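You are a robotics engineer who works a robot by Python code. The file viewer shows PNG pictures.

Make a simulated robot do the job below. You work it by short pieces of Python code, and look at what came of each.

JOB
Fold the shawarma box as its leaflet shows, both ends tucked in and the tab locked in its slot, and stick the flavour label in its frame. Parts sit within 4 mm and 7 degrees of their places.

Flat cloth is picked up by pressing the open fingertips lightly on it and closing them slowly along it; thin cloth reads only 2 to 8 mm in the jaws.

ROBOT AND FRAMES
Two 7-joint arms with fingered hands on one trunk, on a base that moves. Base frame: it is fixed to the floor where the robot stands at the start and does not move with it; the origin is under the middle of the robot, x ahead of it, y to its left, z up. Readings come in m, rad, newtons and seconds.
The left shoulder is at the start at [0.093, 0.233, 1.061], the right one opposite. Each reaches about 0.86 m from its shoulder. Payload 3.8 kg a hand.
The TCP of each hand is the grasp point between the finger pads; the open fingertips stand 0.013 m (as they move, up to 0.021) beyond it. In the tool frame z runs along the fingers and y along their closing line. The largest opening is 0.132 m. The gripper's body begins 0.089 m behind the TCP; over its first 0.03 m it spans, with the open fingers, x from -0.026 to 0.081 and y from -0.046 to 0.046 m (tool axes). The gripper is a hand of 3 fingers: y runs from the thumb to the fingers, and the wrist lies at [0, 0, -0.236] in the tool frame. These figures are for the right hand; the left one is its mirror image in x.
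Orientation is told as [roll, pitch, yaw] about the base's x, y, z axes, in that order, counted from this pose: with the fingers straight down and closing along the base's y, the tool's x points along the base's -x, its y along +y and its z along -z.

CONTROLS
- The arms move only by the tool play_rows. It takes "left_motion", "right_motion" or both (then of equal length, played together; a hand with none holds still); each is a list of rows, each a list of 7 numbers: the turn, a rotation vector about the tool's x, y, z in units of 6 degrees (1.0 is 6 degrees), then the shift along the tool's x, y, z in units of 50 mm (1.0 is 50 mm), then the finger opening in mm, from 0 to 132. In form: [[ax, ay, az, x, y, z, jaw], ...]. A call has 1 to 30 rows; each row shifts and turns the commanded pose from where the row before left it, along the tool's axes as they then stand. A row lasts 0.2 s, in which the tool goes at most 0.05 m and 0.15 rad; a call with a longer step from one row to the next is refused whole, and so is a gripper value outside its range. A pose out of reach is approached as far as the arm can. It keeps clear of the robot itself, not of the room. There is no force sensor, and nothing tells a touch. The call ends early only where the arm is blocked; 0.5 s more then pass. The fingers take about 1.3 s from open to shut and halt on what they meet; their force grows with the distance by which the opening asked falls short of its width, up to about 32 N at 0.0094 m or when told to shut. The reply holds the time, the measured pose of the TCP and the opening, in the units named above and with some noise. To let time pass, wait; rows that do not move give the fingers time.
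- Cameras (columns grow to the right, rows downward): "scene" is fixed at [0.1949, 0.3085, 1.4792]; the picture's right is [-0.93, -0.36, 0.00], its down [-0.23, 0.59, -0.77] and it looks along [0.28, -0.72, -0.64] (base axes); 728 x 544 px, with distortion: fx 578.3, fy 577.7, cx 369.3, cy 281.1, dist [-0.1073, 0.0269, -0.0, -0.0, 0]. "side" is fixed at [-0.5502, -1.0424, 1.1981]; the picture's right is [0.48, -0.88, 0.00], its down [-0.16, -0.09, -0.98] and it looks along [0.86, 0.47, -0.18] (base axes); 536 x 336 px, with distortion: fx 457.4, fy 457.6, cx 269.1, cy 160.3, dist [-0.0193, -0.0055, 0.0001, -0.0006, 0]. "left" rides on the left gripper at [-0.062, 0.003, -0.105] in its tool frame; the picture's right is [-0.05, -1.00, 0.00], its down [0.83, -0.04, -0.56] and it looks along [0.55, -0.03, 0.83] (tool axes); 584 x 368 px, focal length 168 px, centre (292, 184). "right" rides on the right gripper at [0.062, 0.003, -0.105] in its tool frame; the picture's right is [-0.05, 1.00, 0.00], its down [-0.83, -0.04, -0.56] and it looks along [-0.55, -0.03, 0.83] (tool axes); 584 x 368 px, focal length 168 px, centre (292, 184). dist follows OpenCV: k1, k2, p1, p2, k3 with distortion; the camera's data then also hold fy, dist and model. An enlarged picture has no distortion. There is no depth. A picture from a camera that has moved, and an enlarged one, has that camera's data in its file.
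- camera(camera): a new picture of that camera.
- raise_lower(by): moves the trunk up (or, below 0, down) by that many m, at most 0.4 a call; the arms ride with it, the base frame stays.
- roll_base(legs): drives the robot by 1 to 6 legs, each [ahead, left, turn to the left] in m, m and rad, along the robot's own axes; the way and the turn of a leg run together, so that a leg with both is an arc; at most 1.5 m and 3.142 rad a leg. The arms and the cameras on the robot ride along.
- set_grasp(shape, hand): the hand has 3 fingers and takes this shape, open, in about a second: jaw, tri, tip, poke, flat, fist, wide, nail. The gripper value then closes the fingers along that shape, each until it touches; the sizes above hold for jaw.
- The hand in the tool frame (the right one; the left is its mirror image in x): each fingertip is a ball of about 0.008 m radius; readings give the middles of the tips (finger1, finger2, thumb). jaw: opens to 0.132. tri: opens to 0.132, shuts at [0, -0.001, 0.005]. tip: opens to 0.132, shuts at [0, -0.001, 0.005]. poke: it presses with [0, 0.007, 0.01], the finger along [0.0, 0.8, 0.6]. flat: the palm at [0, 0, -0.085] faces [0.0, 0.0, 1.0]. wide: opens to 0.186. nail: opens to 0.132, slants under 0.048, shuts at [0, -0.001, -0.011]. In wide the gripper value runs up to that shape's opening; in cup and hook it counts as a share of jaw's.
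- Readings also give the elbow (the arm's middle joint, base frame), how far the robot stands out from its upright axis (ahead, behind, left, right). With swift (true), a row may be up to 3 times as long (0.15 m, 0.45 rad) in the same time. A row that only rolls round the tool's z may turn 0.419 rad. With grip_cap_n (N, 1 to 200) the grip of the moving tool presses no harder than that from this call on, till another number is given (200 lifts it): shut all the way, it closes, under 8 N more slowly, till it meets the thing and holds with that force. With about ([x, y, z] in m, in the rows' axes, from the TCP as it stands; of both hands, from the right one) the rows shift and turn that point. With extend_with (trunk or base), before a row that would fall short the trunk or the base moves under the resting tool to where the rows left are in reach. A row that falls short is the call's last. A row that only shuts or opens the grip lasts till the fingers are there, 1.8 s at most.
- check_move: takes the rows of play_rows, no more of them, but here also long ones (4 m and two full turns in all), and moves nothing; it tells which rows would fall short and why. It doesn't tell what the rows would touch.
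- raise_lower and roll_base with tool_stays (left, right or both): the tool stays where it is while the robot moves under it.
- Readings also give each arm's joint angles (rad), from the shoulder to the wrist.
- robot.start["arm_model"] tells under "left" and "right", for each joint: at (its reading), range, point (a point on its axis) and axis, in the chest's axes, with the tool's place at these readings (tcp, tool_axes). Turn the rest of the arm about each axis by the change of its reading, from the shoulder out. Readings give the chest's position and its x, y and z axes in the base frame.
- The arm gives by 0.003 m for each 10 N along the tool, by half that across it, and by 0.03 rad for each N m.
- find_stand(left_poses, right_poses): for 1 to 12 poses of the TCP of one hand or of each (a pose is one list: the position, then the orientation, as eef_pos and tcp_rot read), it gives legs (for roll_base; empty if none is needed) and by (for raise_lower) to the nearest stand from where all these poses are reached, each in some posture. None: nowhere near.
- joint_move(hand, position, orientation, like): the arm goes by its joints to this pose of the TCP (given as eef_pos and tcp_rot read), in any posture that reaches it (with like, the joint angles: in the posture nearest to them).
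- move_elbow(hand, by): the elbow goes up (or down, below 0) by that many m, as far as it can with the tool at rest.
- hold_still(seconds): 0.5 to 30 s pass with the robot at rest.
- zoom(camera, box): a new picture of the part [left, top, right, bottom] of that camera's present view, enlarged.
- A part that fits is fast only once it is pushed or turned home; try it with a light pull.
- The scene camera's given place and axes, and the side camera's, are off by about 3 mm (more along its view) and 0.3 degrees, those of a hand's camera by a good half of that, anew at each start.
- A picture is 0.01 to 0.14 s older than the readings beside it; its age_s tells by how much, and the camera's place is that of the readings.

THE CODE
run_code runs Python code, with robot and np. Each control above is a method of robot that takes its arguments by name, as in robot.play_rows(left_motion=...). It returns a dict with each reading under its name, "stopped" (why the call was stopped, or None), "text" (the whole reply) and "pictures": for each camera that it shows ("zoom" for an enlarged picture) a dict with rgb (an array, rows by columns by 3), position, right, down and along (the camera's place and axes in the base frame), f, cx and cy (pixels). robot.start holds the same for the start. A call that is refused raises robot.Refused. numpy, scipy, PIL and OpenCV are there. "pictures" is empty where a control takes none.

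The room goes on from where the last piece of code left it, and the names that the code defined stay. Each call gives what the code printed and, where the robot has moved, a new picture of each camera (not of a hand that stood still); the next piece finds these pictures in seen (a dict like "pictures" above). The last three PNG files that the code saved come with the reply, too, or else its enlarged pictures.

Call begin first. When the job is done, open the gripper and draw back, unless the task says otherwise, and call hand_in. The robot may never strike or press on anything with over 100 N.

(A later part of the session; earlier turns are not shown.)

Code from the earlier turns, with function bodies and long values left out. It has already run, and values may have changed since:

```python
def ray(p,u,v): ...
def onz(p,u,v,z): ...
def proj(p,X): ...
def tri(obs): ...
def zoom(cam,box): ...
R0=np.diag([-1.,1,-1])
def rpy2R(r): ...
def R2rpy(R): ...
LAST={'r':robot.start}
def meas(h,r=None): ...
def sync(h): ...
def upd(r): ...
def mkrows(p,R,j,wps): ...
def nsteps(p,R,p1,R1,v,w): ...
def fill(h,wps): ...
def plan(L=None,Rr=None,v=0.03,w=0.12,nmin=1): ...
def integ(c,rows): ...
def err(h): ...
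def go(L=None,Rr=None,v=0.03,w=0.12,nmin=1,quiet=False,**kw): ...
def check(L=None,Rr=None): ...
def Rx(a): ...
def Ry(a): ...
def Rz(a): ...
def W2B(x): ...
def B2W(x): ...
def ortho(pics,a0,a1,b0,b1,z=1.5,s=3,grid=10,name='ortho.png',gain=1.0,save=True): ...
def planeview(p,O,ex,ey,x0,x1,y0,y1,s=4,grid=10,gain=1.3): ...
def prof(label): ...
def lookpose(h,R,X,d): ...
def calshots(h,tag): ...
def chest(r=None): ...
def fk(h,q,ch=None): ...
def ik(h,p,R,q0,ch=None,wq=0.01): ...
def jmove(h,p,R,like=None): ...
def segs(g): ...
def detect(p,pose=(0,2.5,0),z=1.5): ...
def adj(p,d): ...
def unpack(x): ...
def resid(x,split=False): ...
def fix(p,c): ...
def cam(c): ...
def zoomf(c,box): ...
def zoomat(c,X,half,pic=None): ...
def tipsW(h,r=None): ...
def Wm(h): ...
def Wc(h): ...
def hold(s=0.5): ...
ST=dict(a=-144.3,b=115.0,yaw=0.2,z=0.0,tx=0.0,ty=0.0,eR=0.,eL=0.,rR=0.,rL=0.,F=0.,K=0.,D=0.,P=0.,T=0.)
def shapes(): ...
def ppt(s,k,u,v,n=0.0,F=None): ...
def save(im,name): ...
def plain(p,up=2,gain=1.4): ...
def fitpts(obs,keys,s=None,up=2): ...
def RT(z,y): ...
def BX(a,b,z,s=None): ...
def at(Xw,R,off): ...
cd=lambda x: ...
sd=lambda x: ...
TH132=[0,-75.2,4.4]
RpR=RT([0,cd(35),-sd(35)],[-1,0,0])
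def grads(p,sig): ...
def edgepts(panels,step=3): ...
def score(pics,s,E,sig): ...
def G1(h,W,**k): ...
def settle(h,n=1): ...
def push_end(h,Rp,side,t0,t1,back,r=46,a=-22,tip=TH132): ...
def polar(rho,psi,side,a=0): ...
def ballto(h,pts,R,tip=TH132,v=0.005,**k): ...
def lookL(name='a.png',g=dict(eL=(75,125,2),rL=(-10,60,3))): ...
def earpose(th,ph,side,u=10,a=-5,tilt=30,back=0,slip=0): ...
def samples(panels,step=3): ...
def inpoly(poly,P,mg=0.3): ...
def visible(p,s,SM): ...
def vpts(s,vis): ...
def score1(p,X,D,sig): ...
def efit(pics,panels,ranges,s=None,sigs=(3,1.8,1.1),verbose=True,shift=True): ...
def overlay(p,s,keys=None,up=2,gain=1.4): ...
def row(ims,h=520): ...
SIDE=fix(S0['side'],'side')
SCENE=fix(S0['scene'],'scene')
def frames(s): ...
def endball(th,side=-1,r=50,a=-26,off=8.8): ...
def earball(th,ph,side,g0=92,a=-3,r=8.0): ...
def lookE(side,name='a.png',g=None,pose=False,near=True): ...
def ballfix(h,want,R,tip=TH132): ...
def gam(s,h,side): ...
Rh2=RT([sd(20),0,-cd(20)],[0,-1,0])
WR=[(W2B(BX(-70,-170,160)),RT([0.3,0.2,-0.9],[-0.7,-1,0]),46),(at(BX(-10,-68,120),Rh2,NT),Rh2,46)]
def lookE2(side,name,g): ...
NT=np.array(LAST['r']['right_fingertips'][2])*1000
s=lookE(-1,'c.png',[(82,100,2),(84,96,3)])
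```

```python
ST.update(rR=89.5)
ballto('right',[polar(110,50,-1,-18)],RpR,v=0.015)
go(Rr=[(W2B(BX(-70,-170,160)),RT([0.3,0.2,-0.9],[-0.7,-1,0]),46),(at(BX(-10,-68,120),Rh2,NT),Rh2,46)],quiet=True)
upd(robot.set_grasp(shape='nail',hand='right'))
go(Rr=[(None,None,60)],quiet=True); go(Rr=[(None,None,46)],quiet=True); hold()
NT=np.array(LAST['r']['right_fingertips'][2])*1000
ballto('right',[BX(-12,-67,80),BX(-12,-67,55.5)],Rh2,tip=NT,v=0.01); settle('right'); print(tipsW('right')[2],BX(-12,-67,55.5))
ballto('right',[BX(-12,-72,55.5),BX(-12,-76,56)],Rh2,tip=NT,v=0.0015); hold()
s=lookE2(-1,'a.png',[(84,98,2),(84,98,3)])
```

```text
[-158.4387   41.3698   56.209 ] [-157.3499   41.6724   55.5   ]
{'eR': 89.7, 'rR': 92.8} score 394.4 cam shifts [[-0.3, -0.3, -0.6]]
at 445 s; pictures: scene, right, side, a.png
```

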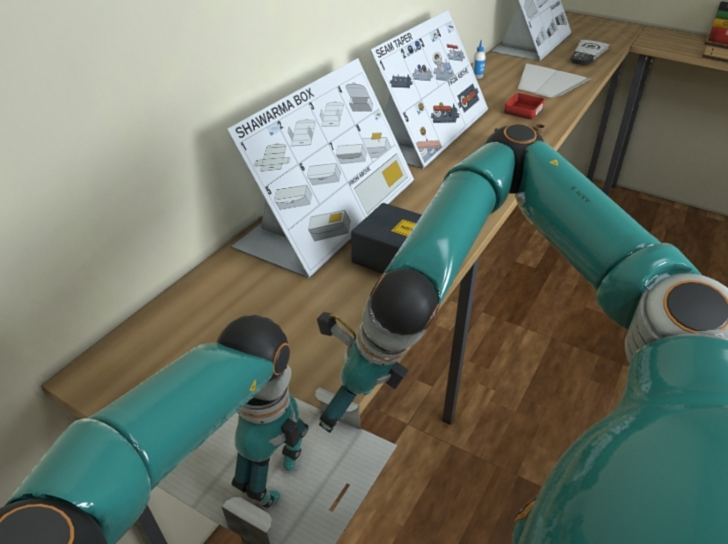

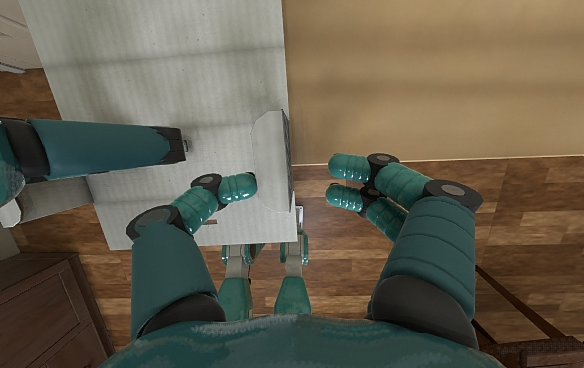

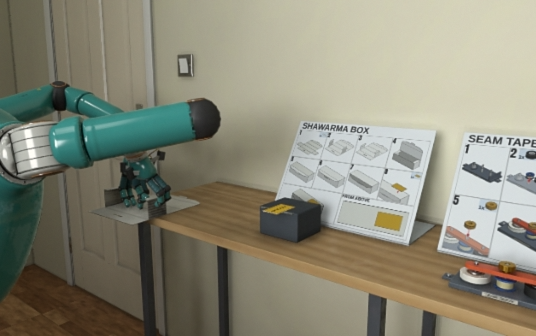

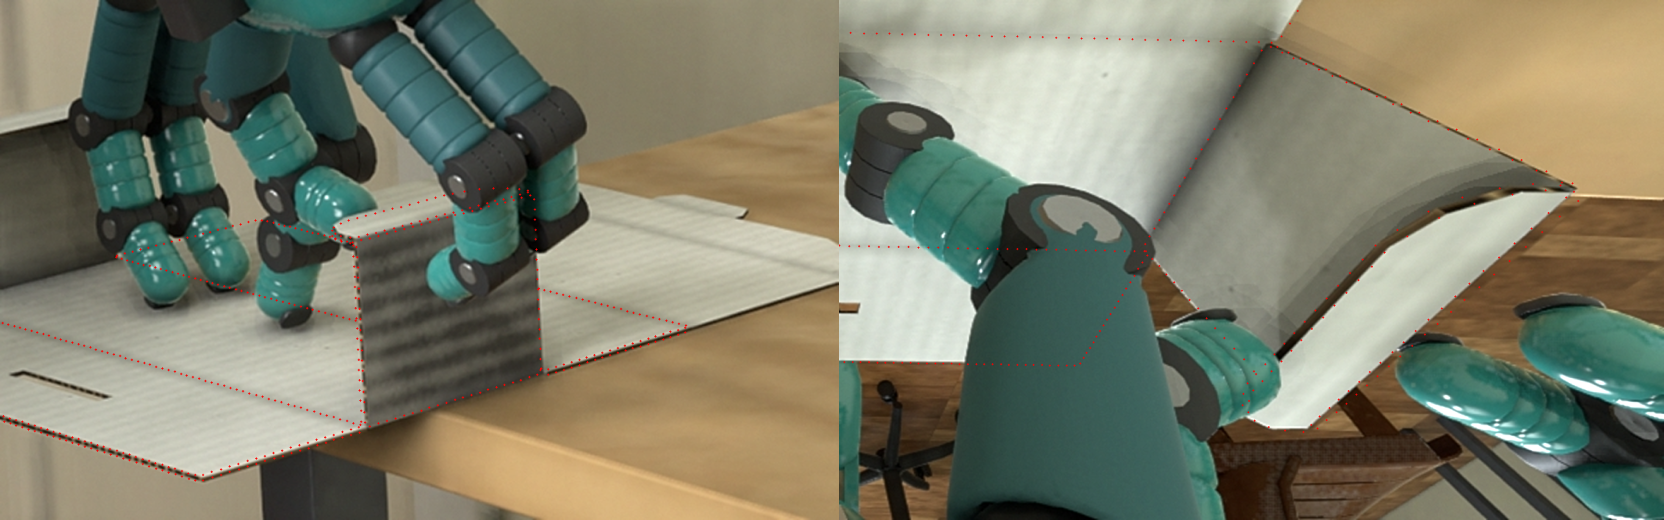

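```python
ST.update(eR=90,rR=91)
ballto('right',[BX(-12,-67,56),BX(-12,-67,100),BX(-40,-130,125)],Rh2,tip=NT,v=0.012)
upd(robot.set_grasp(shape='jaw',hand='right'))
RfR=RT([0,cd(22),-sd(22)],[-1,0,0])
WR=[(W2B(BX(-90,-180,150)),RT([0.2,0.3,-0.9],[-0.7,-1,0]),132),(at(BX(-78,-140,50),RfR,TH132),RfR,132)]
check(Rr=WR+[(at(BX(-78,-135,-18),RfR,TH132),RfR),(at(BX(-78,-100,-18),RfR,TH132),RfR),(at(BX(-45,-100,45),RfR,TH132),RfR)])
go(Rr=WR)
pL=Wc('left'); go(L=[(W2B(pL+[0,0,10]),None,30)],v=0.005,quiet=True)
Rhl=Rz(-10+ST['yaw'])@R0
go(L=[(W2B(BX(13,0,23)),Rhl,30),(None,None,100)],v=0.008,quiet=True); settle('left'); print(tipsW('left'))
go(L=[(W2B(BX(13,0,11.8)),Rhl,100)],v=0.004); hold()
pl=cam('left'); pr=cam('right'); zs=zoomat('scene',W2B(BX(20,0,20)),130,SCENE)
s=efit([pl,pr,zs],['F','K','D','slot','eR','eL','rR','rL'],dict(a=None,b=None,yaw=None,eL=None,eR=None)); ST.update({k:s[k] for k in('a','b','yaw')})
save(row([overlay(pl,s),overlay(zs,s)]),'a.png')
```

```text
every row is in reach
right fingertips at the last pose, as now bent (base frame): [[0.224, -0.116, 0.834], [0.226, -0.108, 0.856], [0.37, -0.137, 0.845]]
right t 453.2 pos [ 0.2583 -0.1635  0.8518] err mm [ 0.8 -0.3  0.2] deg [0.  0.1 0.4] w 0.1321
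[[-124.6478  166.7436   17.3381]
 [-148.6526  166.6067   17.3126]
 [-132.355    50.0021   18.8768]]
left t 457.8 pos [ 0.4434 -0.0475  0.8153] err mm [ 0.6 -0.5  3.5] deg [-0.1 -0.  -0.1] w 0.0985
{'a': -147.5, 'b': 108.3, 'yaw': 1.6, 'eL': 89.9, 'eR': 90.7} score 1400.9 cam shifts [[-1.1, -0.7, -0.3], [0.9, -0.4, 0.1]]
at 458 s; pictures: scene, right, left, side, a.png
```

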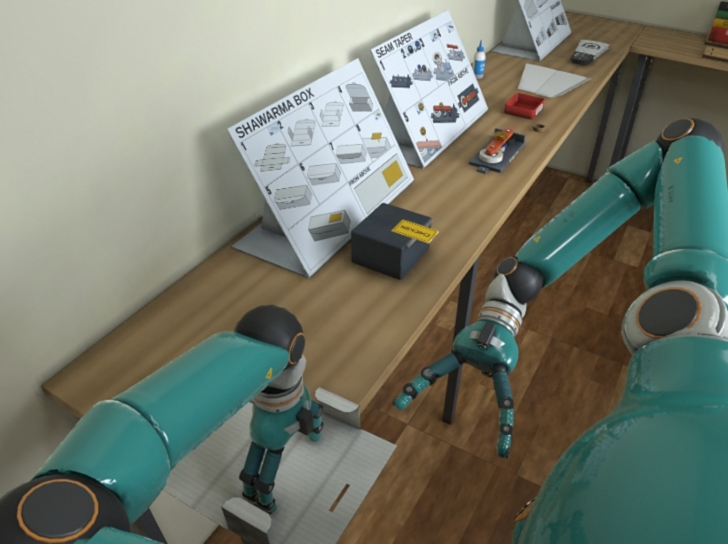

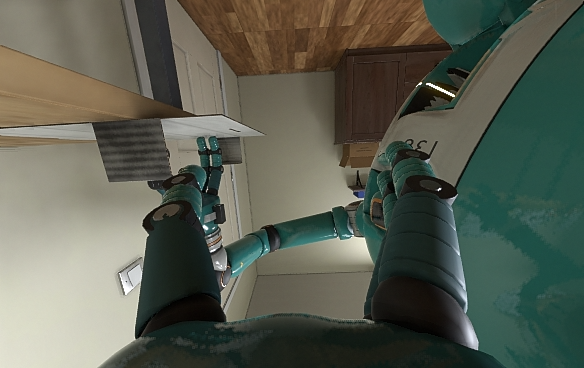

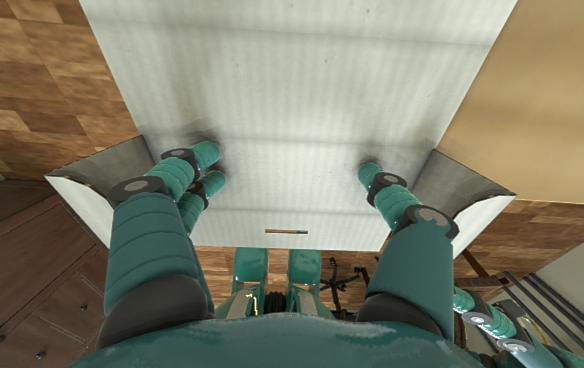

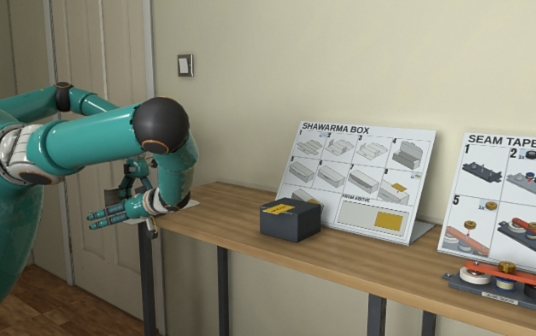

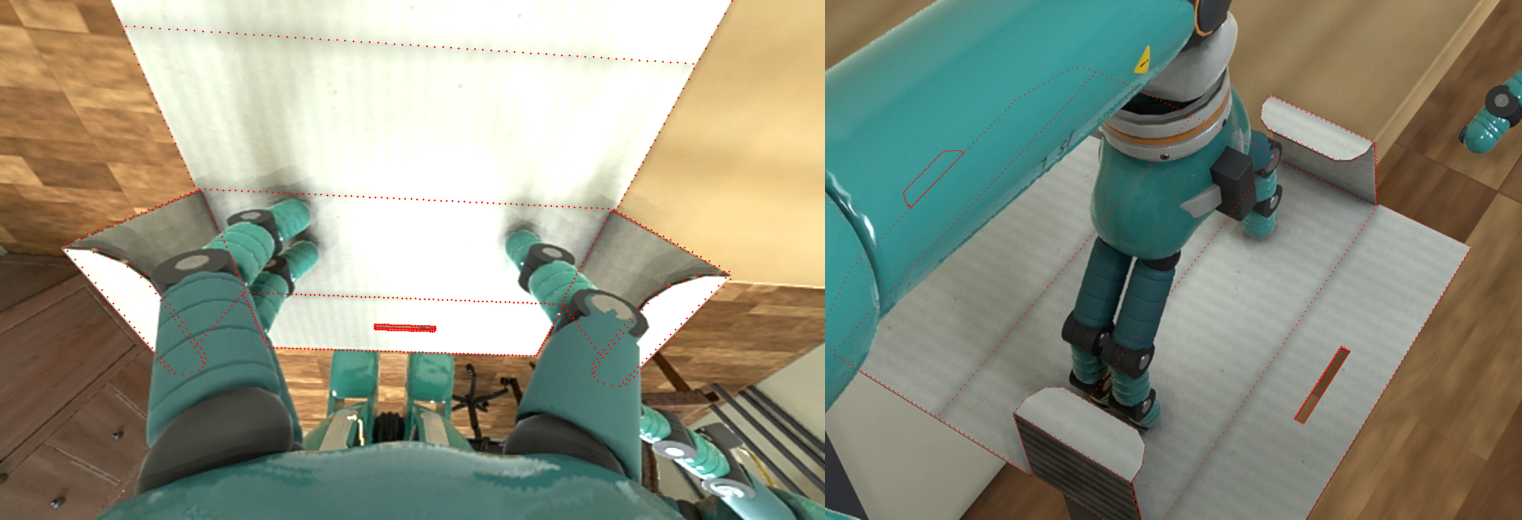

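```python
def wallball(th,sg,b,r=46,off=12.3):
    return BX(sg*(33.7+r*cd(th)+off*sd(th)),b,0.8+r*sd(th)-off*cd(th))
ballto('right',[BX(-80,-135,-18)],RfR,v=0.012); settle('right')
ballto('right',[BX(-80,-97,-18)]+[wallball(t,-1,-97) for t in np.linspace(0,84,18)],RfR,v=0.006); hold()
def look(panels,rg,name='a.png',X=None,cams=('scene','left','right'),show=(0,1),s=None):
    X=W2B(BX(0,0,30) if X is None else X)
    pics=[zoomat(c,X,110,SCENE) if c=='scene' else zoomat(c,X,60,SIDE) if c=='side' else cam(c) for c in cams]
    s=efit(pics,panels,rg,s=s); save(row([overlay(pics[i],s) for i in show]),name); LAST['pics']=pics; return s
s=look(['F','slot','K','eR'],dict(F=(60,95,2),a=None,b=None,yaw=None))
```

```text
{'F': 68.4, 'a': -143.6, 'b': 107.4, 'yaw': 6.4} score 403.8 cam shifts [[-0.6, 0.5, -0.7], [-0.7, -0.4, 1.7]]
at 468 s; pictures: scene, right, side, a.png
```

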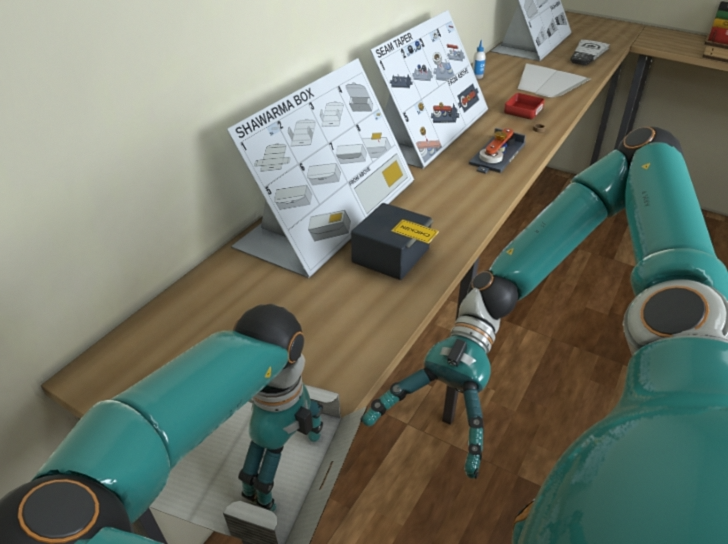

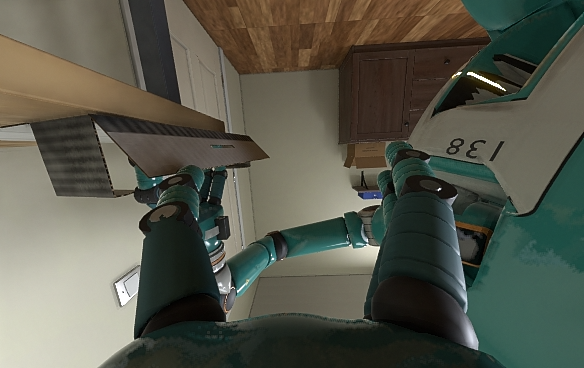

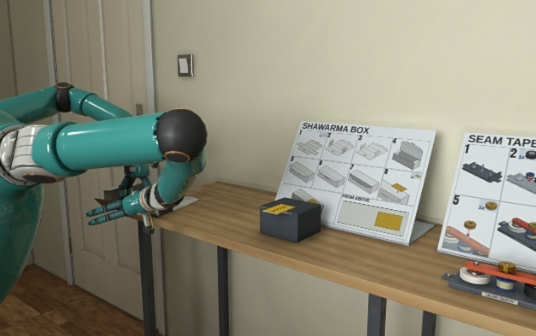

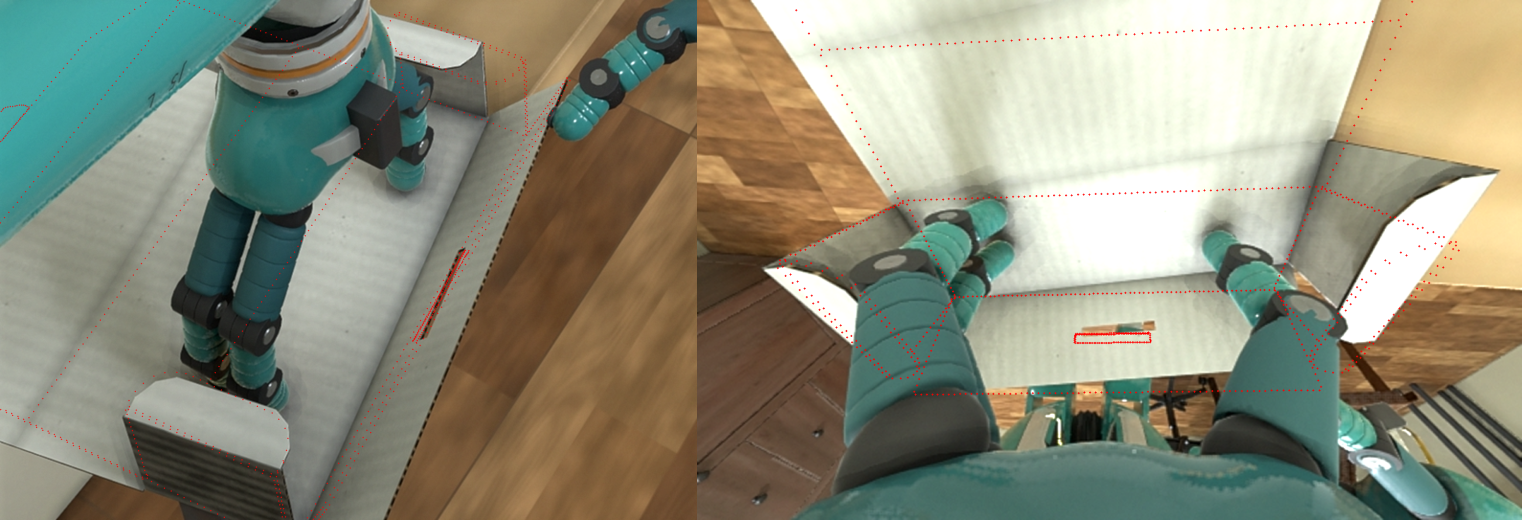

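```python
print(tipsW('left'),err('left'))
s0=dict(ST,a=-137,b=108,yaw=11,F=58)
s=efit(LAST['pics'],['F','slot','K','eR','eL','rR','rL'],dict(F=(45,70,3),a=(-144,-128,2),b=(102,114,2),yaw=(6,16,1)),s=s0); print(s)
ballto('right',[tipsW('right')[2]+[-35,-10,-5]],RfR,v=0.008); hold()
s=look(['F','slot','K','eR','eL','rR','rL'],dict(F=(25,60,2),a=None,b=None,yaw=None),s=s); ST.update(s)
```

```text
[[-122.5068  167.7383    9.6202]
 [-146.2992  167.2525   10.1634]
 [-130.4417   51.0039   10.3024]] (array([1.6942, 0.0133, 3.    ]), array([ 0.3342,  0.2976, -0.1865]))
{'F': 47.4, 'a': -134.3, 'b': 109.6, 'yaw': 12.6} score 1288.4 cam shifts [[-0.7, -1.0, -0.7], [-0.1, 0.1, 1.3]]
{'a': -134.25462761031025, 'b': 109.5561477540816, 'yaw': 12.598569802444306, 'z': 0.0, 'tx': 0.0, 'ty': 0.0, 'eR': 90, 'eL': 90, 'rR': 91, 'rL': 89, 'F': 47.44668834369572, 'K': 0.0, 'D': 0.0, 'P': 0.0, 'T': 0.0}
{'F': 34.2, 'a': -134.2, 'b': 109.9, 'yaw': 12.8} score 1263.1 cam shifts [[-0.8, -1.1, -1.1], [0.8, -0.1, -1.0]]
at 470 s; pictures: scene, right, side, a.png
```

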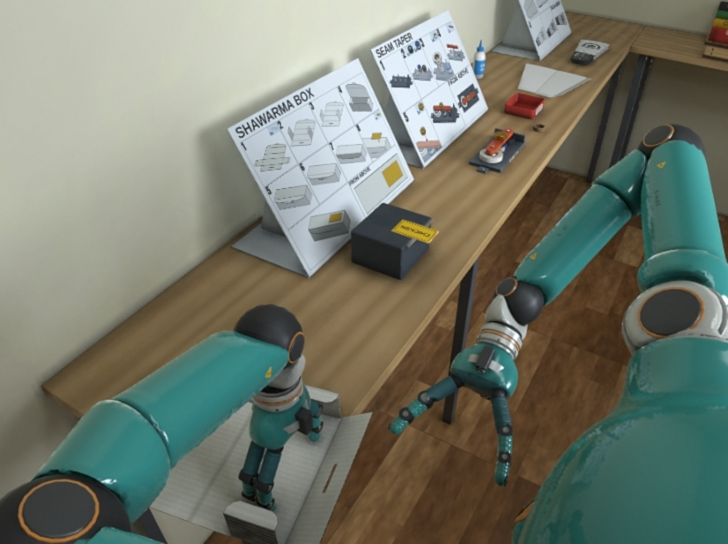

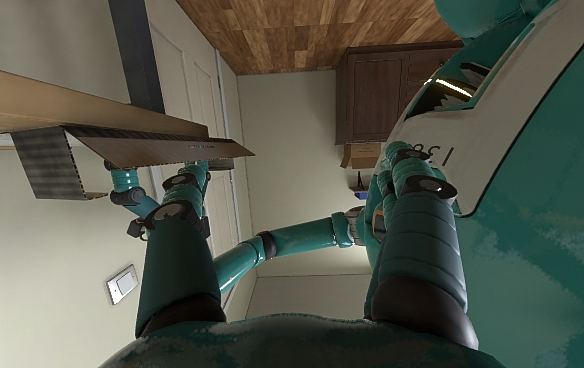

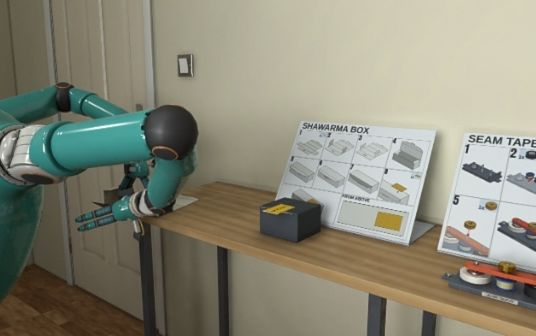

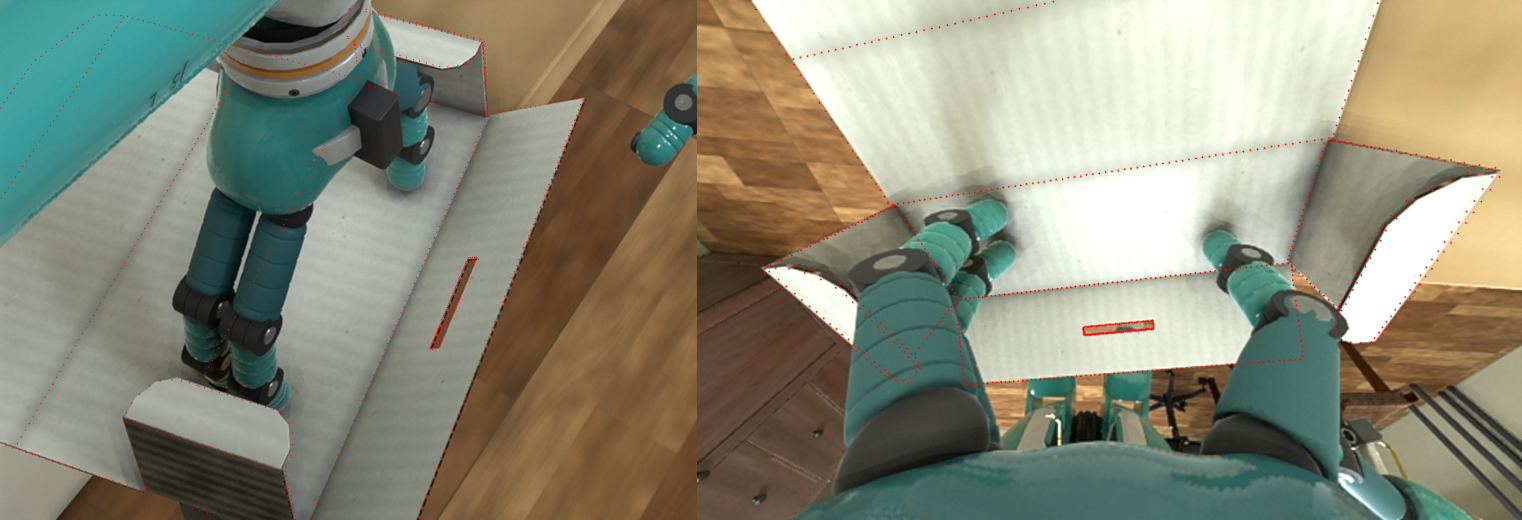

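```python
def RB(z,y):
    M=Rz(ST['yaw']); return RT(M@np.array(z,float),M@np.array(y,float))
pL=Wc('left'); go(L=[(W2B(pL+[0,0,11]),None,100)],v=0.005,quiet=True)
Rhl=RB([0,0,-1],[0,1,0.008])
go(L=[(W2B(BX(10,0,23)),Rhl,100)],v=0.008,quiet=True); settle('left'); print(tipsW('left'))
go(L=[(W2B(BX(10,0,11.0)),Rhl,100)],v=0.004); hold()
Rf2=RB([sd(8),cd(8),-sd(3)],[-1,0,0])
WR=[(at(BX(-110,-110,15),Rf2,TH132),Rf2,132),(at(BX(-105,0,12),Rf2,TH132),Rf2),(at(wallball(25,-1,0),Rf2,TH132),Rf2),(at(wallball(90,-1,0),Rf2,TH132),Rf2)]
check(Rr=WR)
```

```text
[[-126.4629  168.4066   16.7693]
 [-149.2755  163.1964   16.8459]
 [-111.0537   52.425    17.842 ]]
left t 473.4 pos [ 0.4528 -0.0485  0.814 ] err mm [-0.1 -2.5  3. ] deg [ 0.2 -0.2 -0.1] w 0.099
every row is in reach
right fingertips at the last pose, as now bent (base frame): [[0.246, -0.034, 0.834], [0.247, -0.033, 0.858], [0.395, -0.049, 0.847]]
at 474 s; pictures: scene, left, side
```

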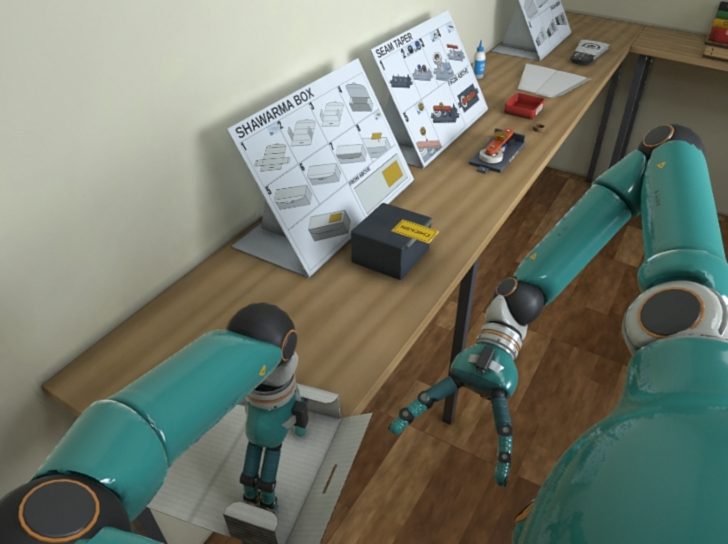

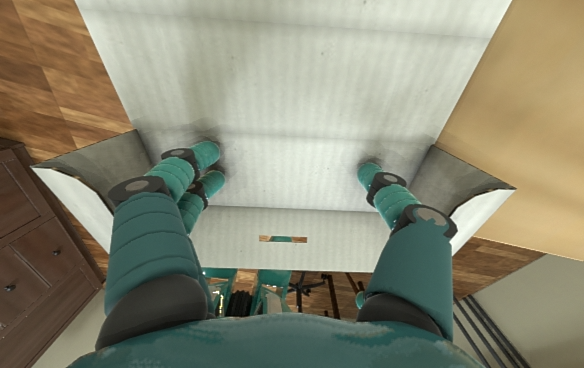

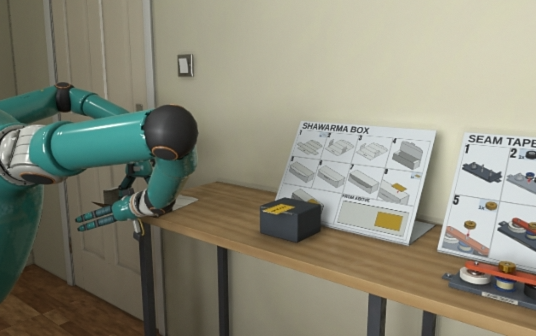

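```python
go(Rr=WR[:2],v=0.02); settle('right')
ballto('right',[wallball(t,-1,0,r=48) for t in np.linspace(20,70,11)],Rf2,v=0.005); hold()
s=look(['F','slot','K','eR','eL','rR','rL'],dict(F=(50,80,2),a=None,b=None,yaw=None)); ST.update(s)
```

```text
right t 476.3 pos [ 0.261  -0.0489  0.8108] err mm [-1.7  0.4 -0.9] deg [-0.1 -0.1 -0. ] w 0.1321
{'F': 73.4, 'a': -135.1, 'b': 111.2, 'yaw': 12.9} score 944.3 cam shifts [[-1.3, -0.9, -0.9], [0.9, -0.1, 1.3]]
at 481 s; pictures: scene, right, side, a.png
```

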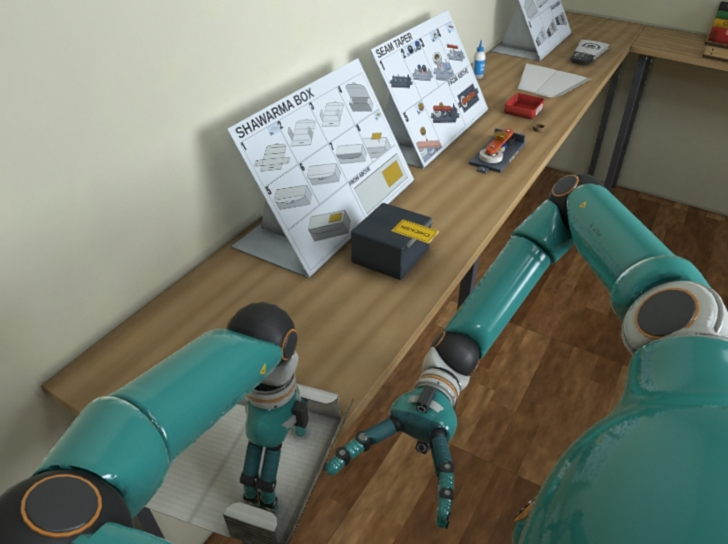

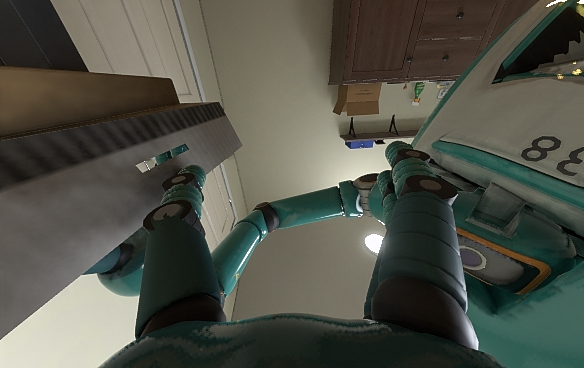

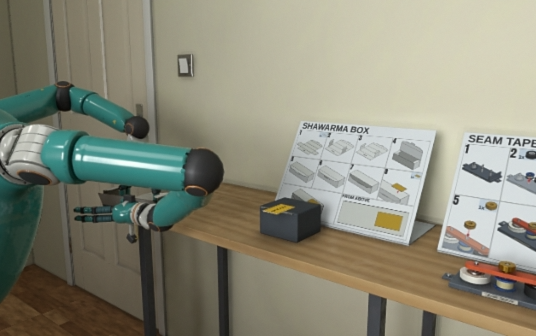

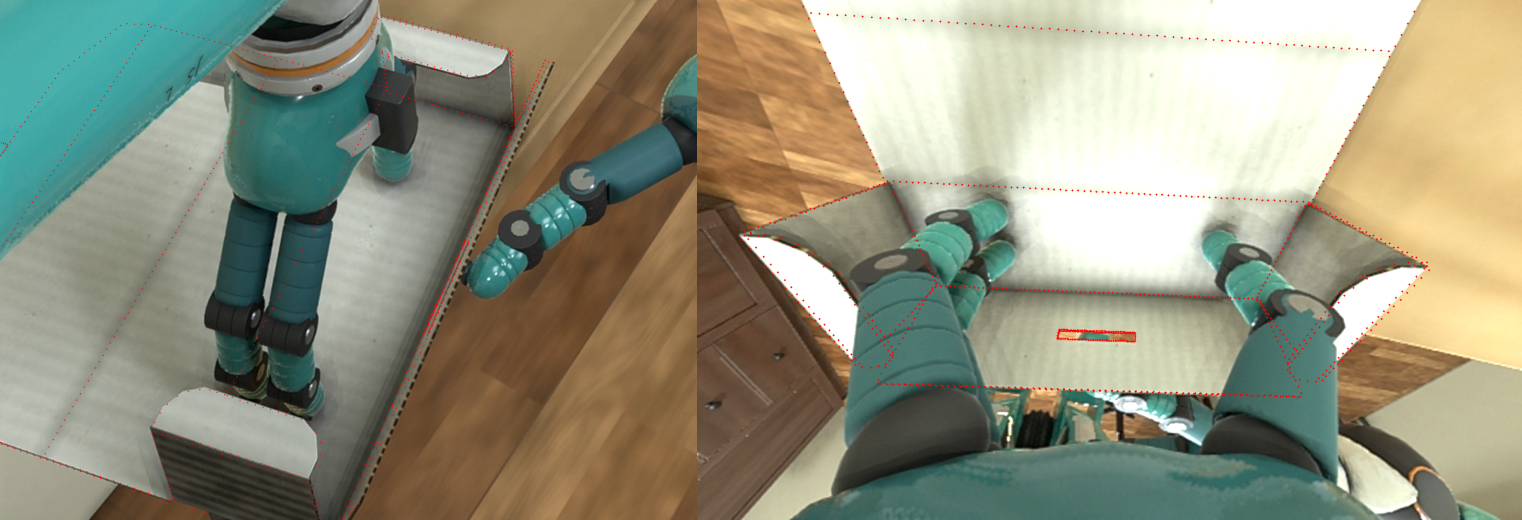

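```python
ballto('right',[wallball(t,-1,0,r=48) for t in np.linspace(74,91.5,6)],Rf2,v=0.004); hold()
PF=['F','slot','K','eR','eL','rR','rL']
s=look(PF,dict(F=(84,96,1),a=None,b=None,yaw=None)); ST.update(s)
def cyc(t1,T,t0=50):
    ballto('right',[wallball(t,-1,0,r=48) for t in np.linspace(t0+10,t1,6)],Rf2,v=0.006); hold(T)
    ballto('right',[wallball(t,-1,0,r=48) for t in np.linspace(t1-5,t0,6)],Rf2,v=0.006); hold()
ballto('right',[wallball(t,-1,0,r=48) for t in np.linspace(86,45,7)],Rf2,v=0.006); hold()
s=look(PF,dict(F=(48,80,1)),'b.png')
cyc(91.5,15,45)
s=look(PF,dict(F=(48,85,1),a=None,b=None,yaw=None),'b.png'); ST.update(s)
```

```text
{'F': 88.0, 'a': -134.5, 'b': 111.1, 'yaw': 12.8} score 1003.5 cam shifts [[-0.9, -1.2, -0.5], [0.5, 0.1, 1.4]]
{'F': 56.3} score 1025.3 cam shifts [[0.0, -0.9, 0.1], [0.6, 0.1, -0.2]]
{'F': 73.5, 'a': -135.2, 'b': 111.8, 'yaw': 12.9} score 963.6 cam shifts [[-2.5, -1.0, -1.2], [2.1, -0.7, 0.6]]
at 507 s; pictures: scene, right, side, a.png, b.png
```

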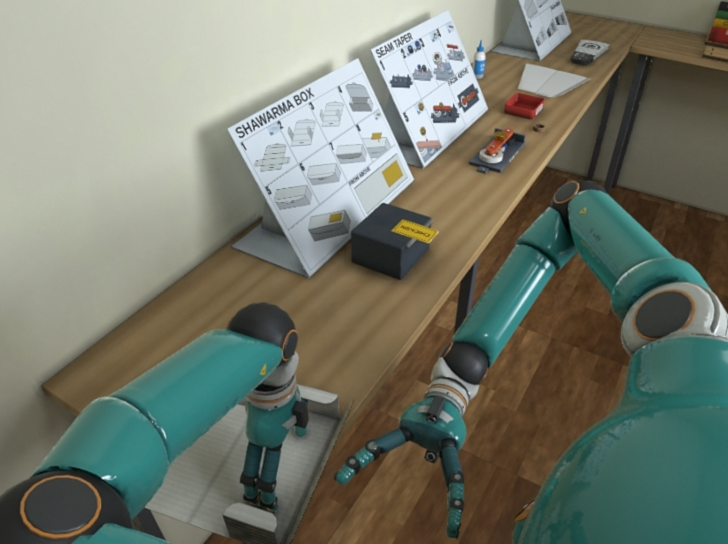

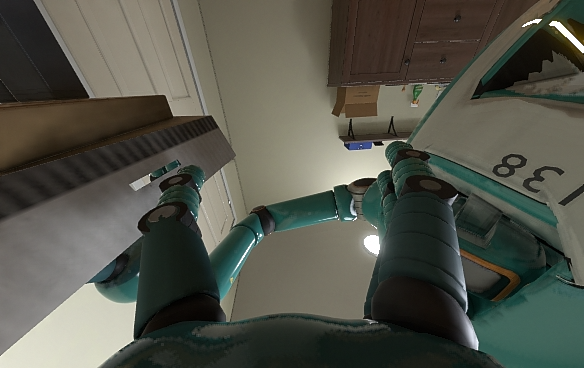

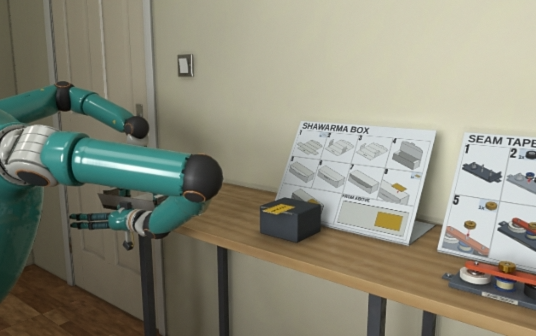

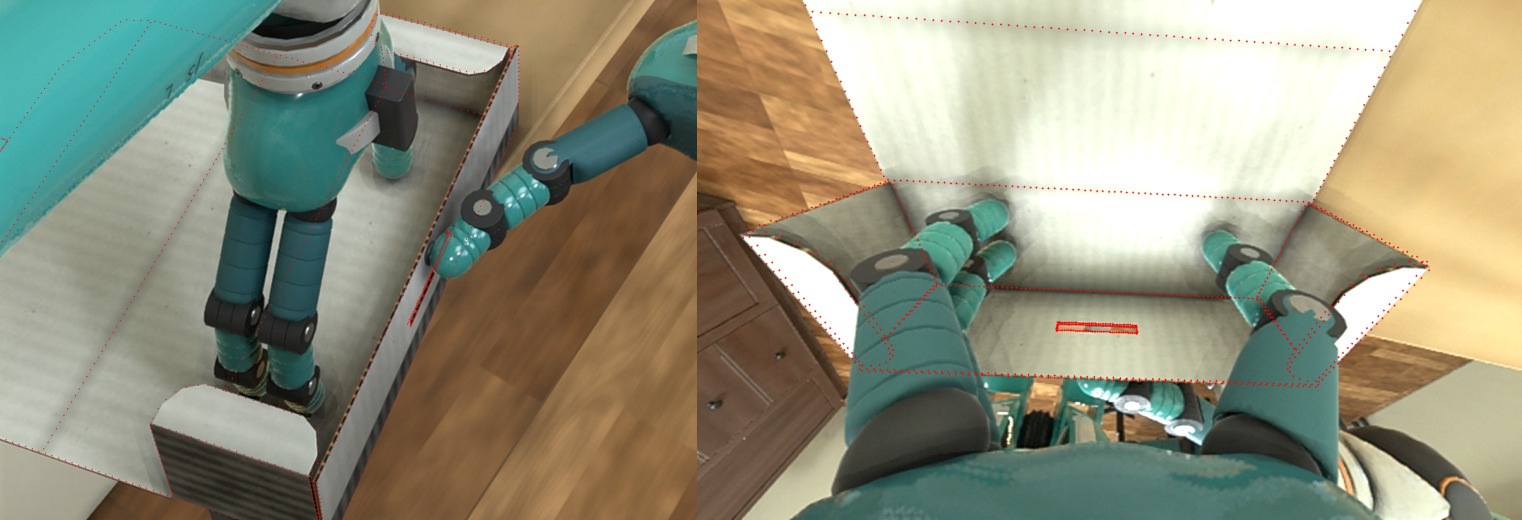

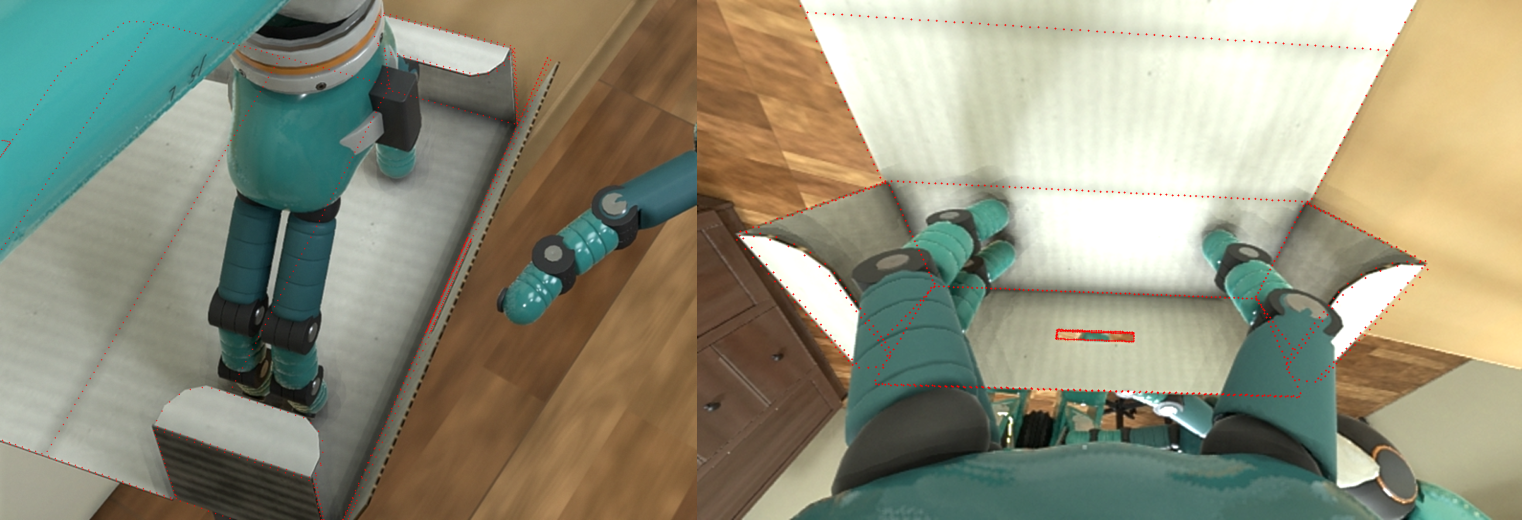

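```python
def hold(s=0.5):
    while s>30: upd(robot.hold_still(seconds=30)); s-=30
    return upd(robot.hold_still(seconds=max(s,0.5)))
ST.update(a=-134.5,b=111.1,yaw=12.8)
cyc(93,45,55)
s=look(PF,dict(F=(60,92,1)),'b.png'); s=efit(LAST['pics'][:1],PF,dict(F=(60,92,1),a=None,b=None,yaw=None))
```

```text
{'F': 74.9} score 770.1 cam shifts [[-1.4, -2.5, -0.4], [1.0, -0.6, 0.8]]
{'F': 74.7, 'a': -133.0, 'b': 112.5, 'yaw': 13.5} score 387.7 cam shifts []
at 557 s; pictures: scene, right, side, b.png
```

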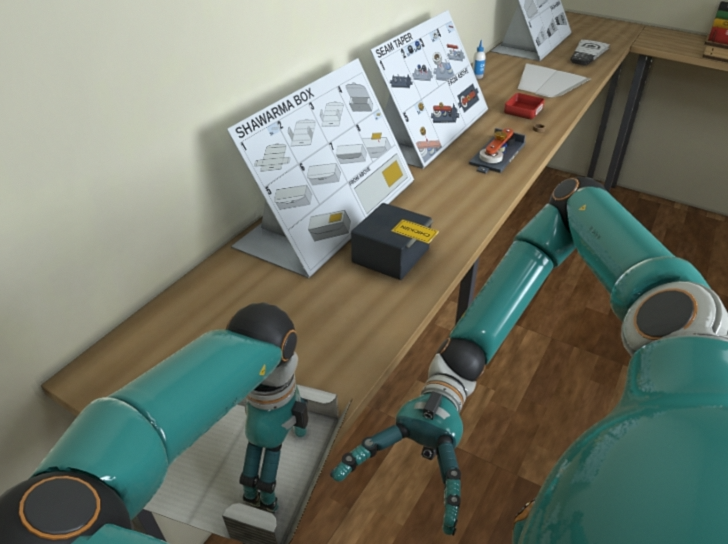

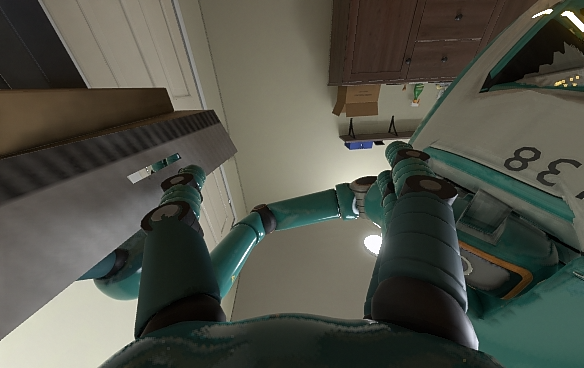

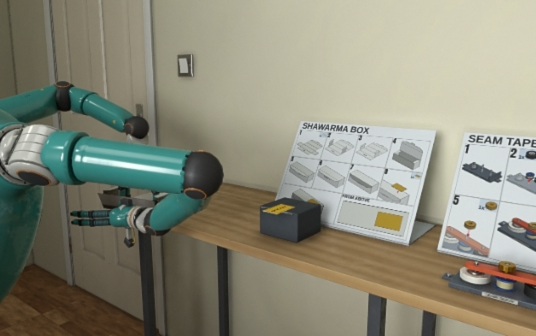

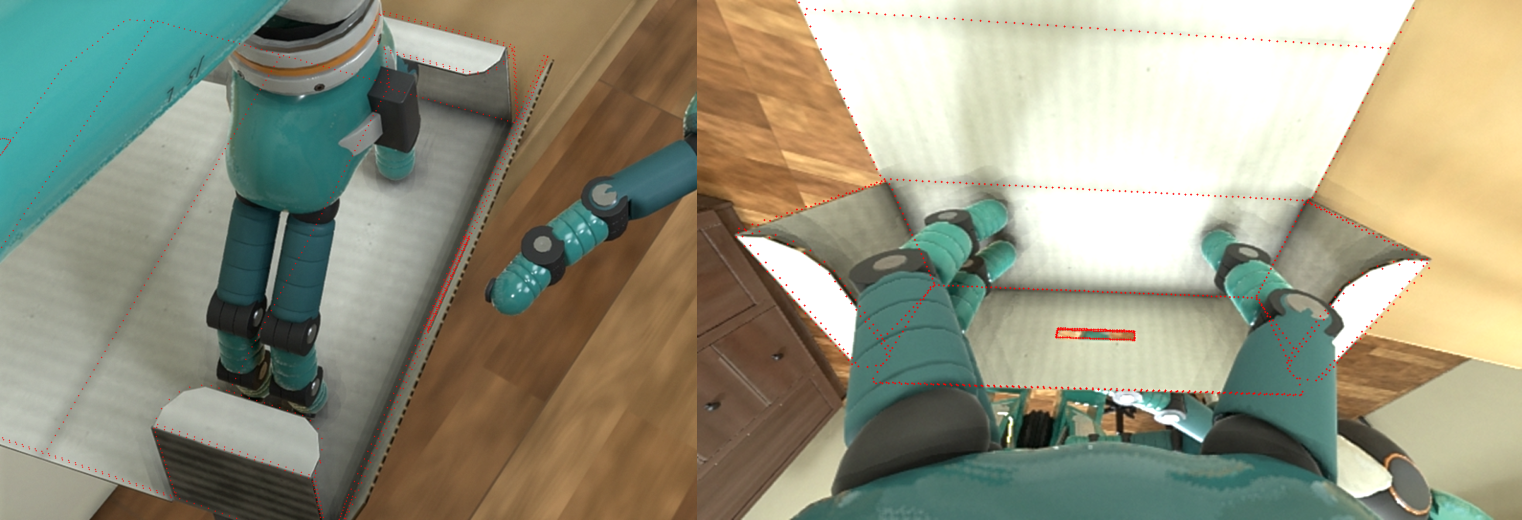

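```python
ST.update(a=-133.2,b=112.3,yaw=13.4,F=72)
ballto('right',[BX(-120,-40,40),BX(-120,-140,80)],Rf2,v=0.02)
pL=Wc('left'); go(L=[(W2B(pL+[28,0,1]),None,100)],v=0.004)
go(L=[(W2B(pL+[28,0,14]),None,100)],v=0.005,quiet=True)
s=look(PF+['D'],dict(F=(66,78,2),a=(-114,-100,2),b=(108,116,2),yaw=(10,17,1)),'a.png'); ST.update(s)
Rhl=RB([0,0,-1],[0,1,0])
go(L=[(W2B(BX(8,0,23)),Rhl,100)],v=0.008,quiet=True); go(L=[(W2B(BX(8,0,120)),Rhl,100)],v=0.02,quiet=True)
RbL=RB([0,-cd(8),-sd(8)],[1,0,0.12])
WL=[(W2B(BX(0,150,150)),RB([0,-0.3,-1],[0.7,0.7,0]),132),(at(BX(80,150,60),RbL,TH132),RbL,132)]
check(L=WL+[(at(BX(80,150,-16),RbL,TH132),RbL),(at(BX(80,90,-16),RbL,TH132),RbL),(at(BX(50,0,48),RbL,TH132),RbL)])
print(BX(80,90,0),BX(230,90,0))
```

```text
left t 561.0 pos [ 0.4804 -0.0523  0.8146] err mm [-0.1 -1.4  2.6] deg [ 0.2 -0.2  0.3] w 0.0993
{'F': 69.2, 'a': -113.4, 'b': 112.7, 'yaw': 13.8} score 1104.0 cam shifts [[-1.0, -1.7, -0.4], [1.4, -0.9, 0.7]]
left hand would fall short: row 5 (row 5: joint 7 at its end (1 is at the shoulder); short by 0.003 m and 0.0 rad; another posture of the arm reaches the last pose; with extend_with the robot looks for a place from which the rows are in reach)
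left fingertips at the last pose, as now bent (base frame): [[0.644, -0.041, 0.876], [0.647, -0.038, 0.852], [0.529, -0.044, 0.85]]
[-57.1271 219.1903   0.    ] [ 88.5527 254.9312   0.    ]
at 564 s; pictures: scene, right, left, side, a.png
```

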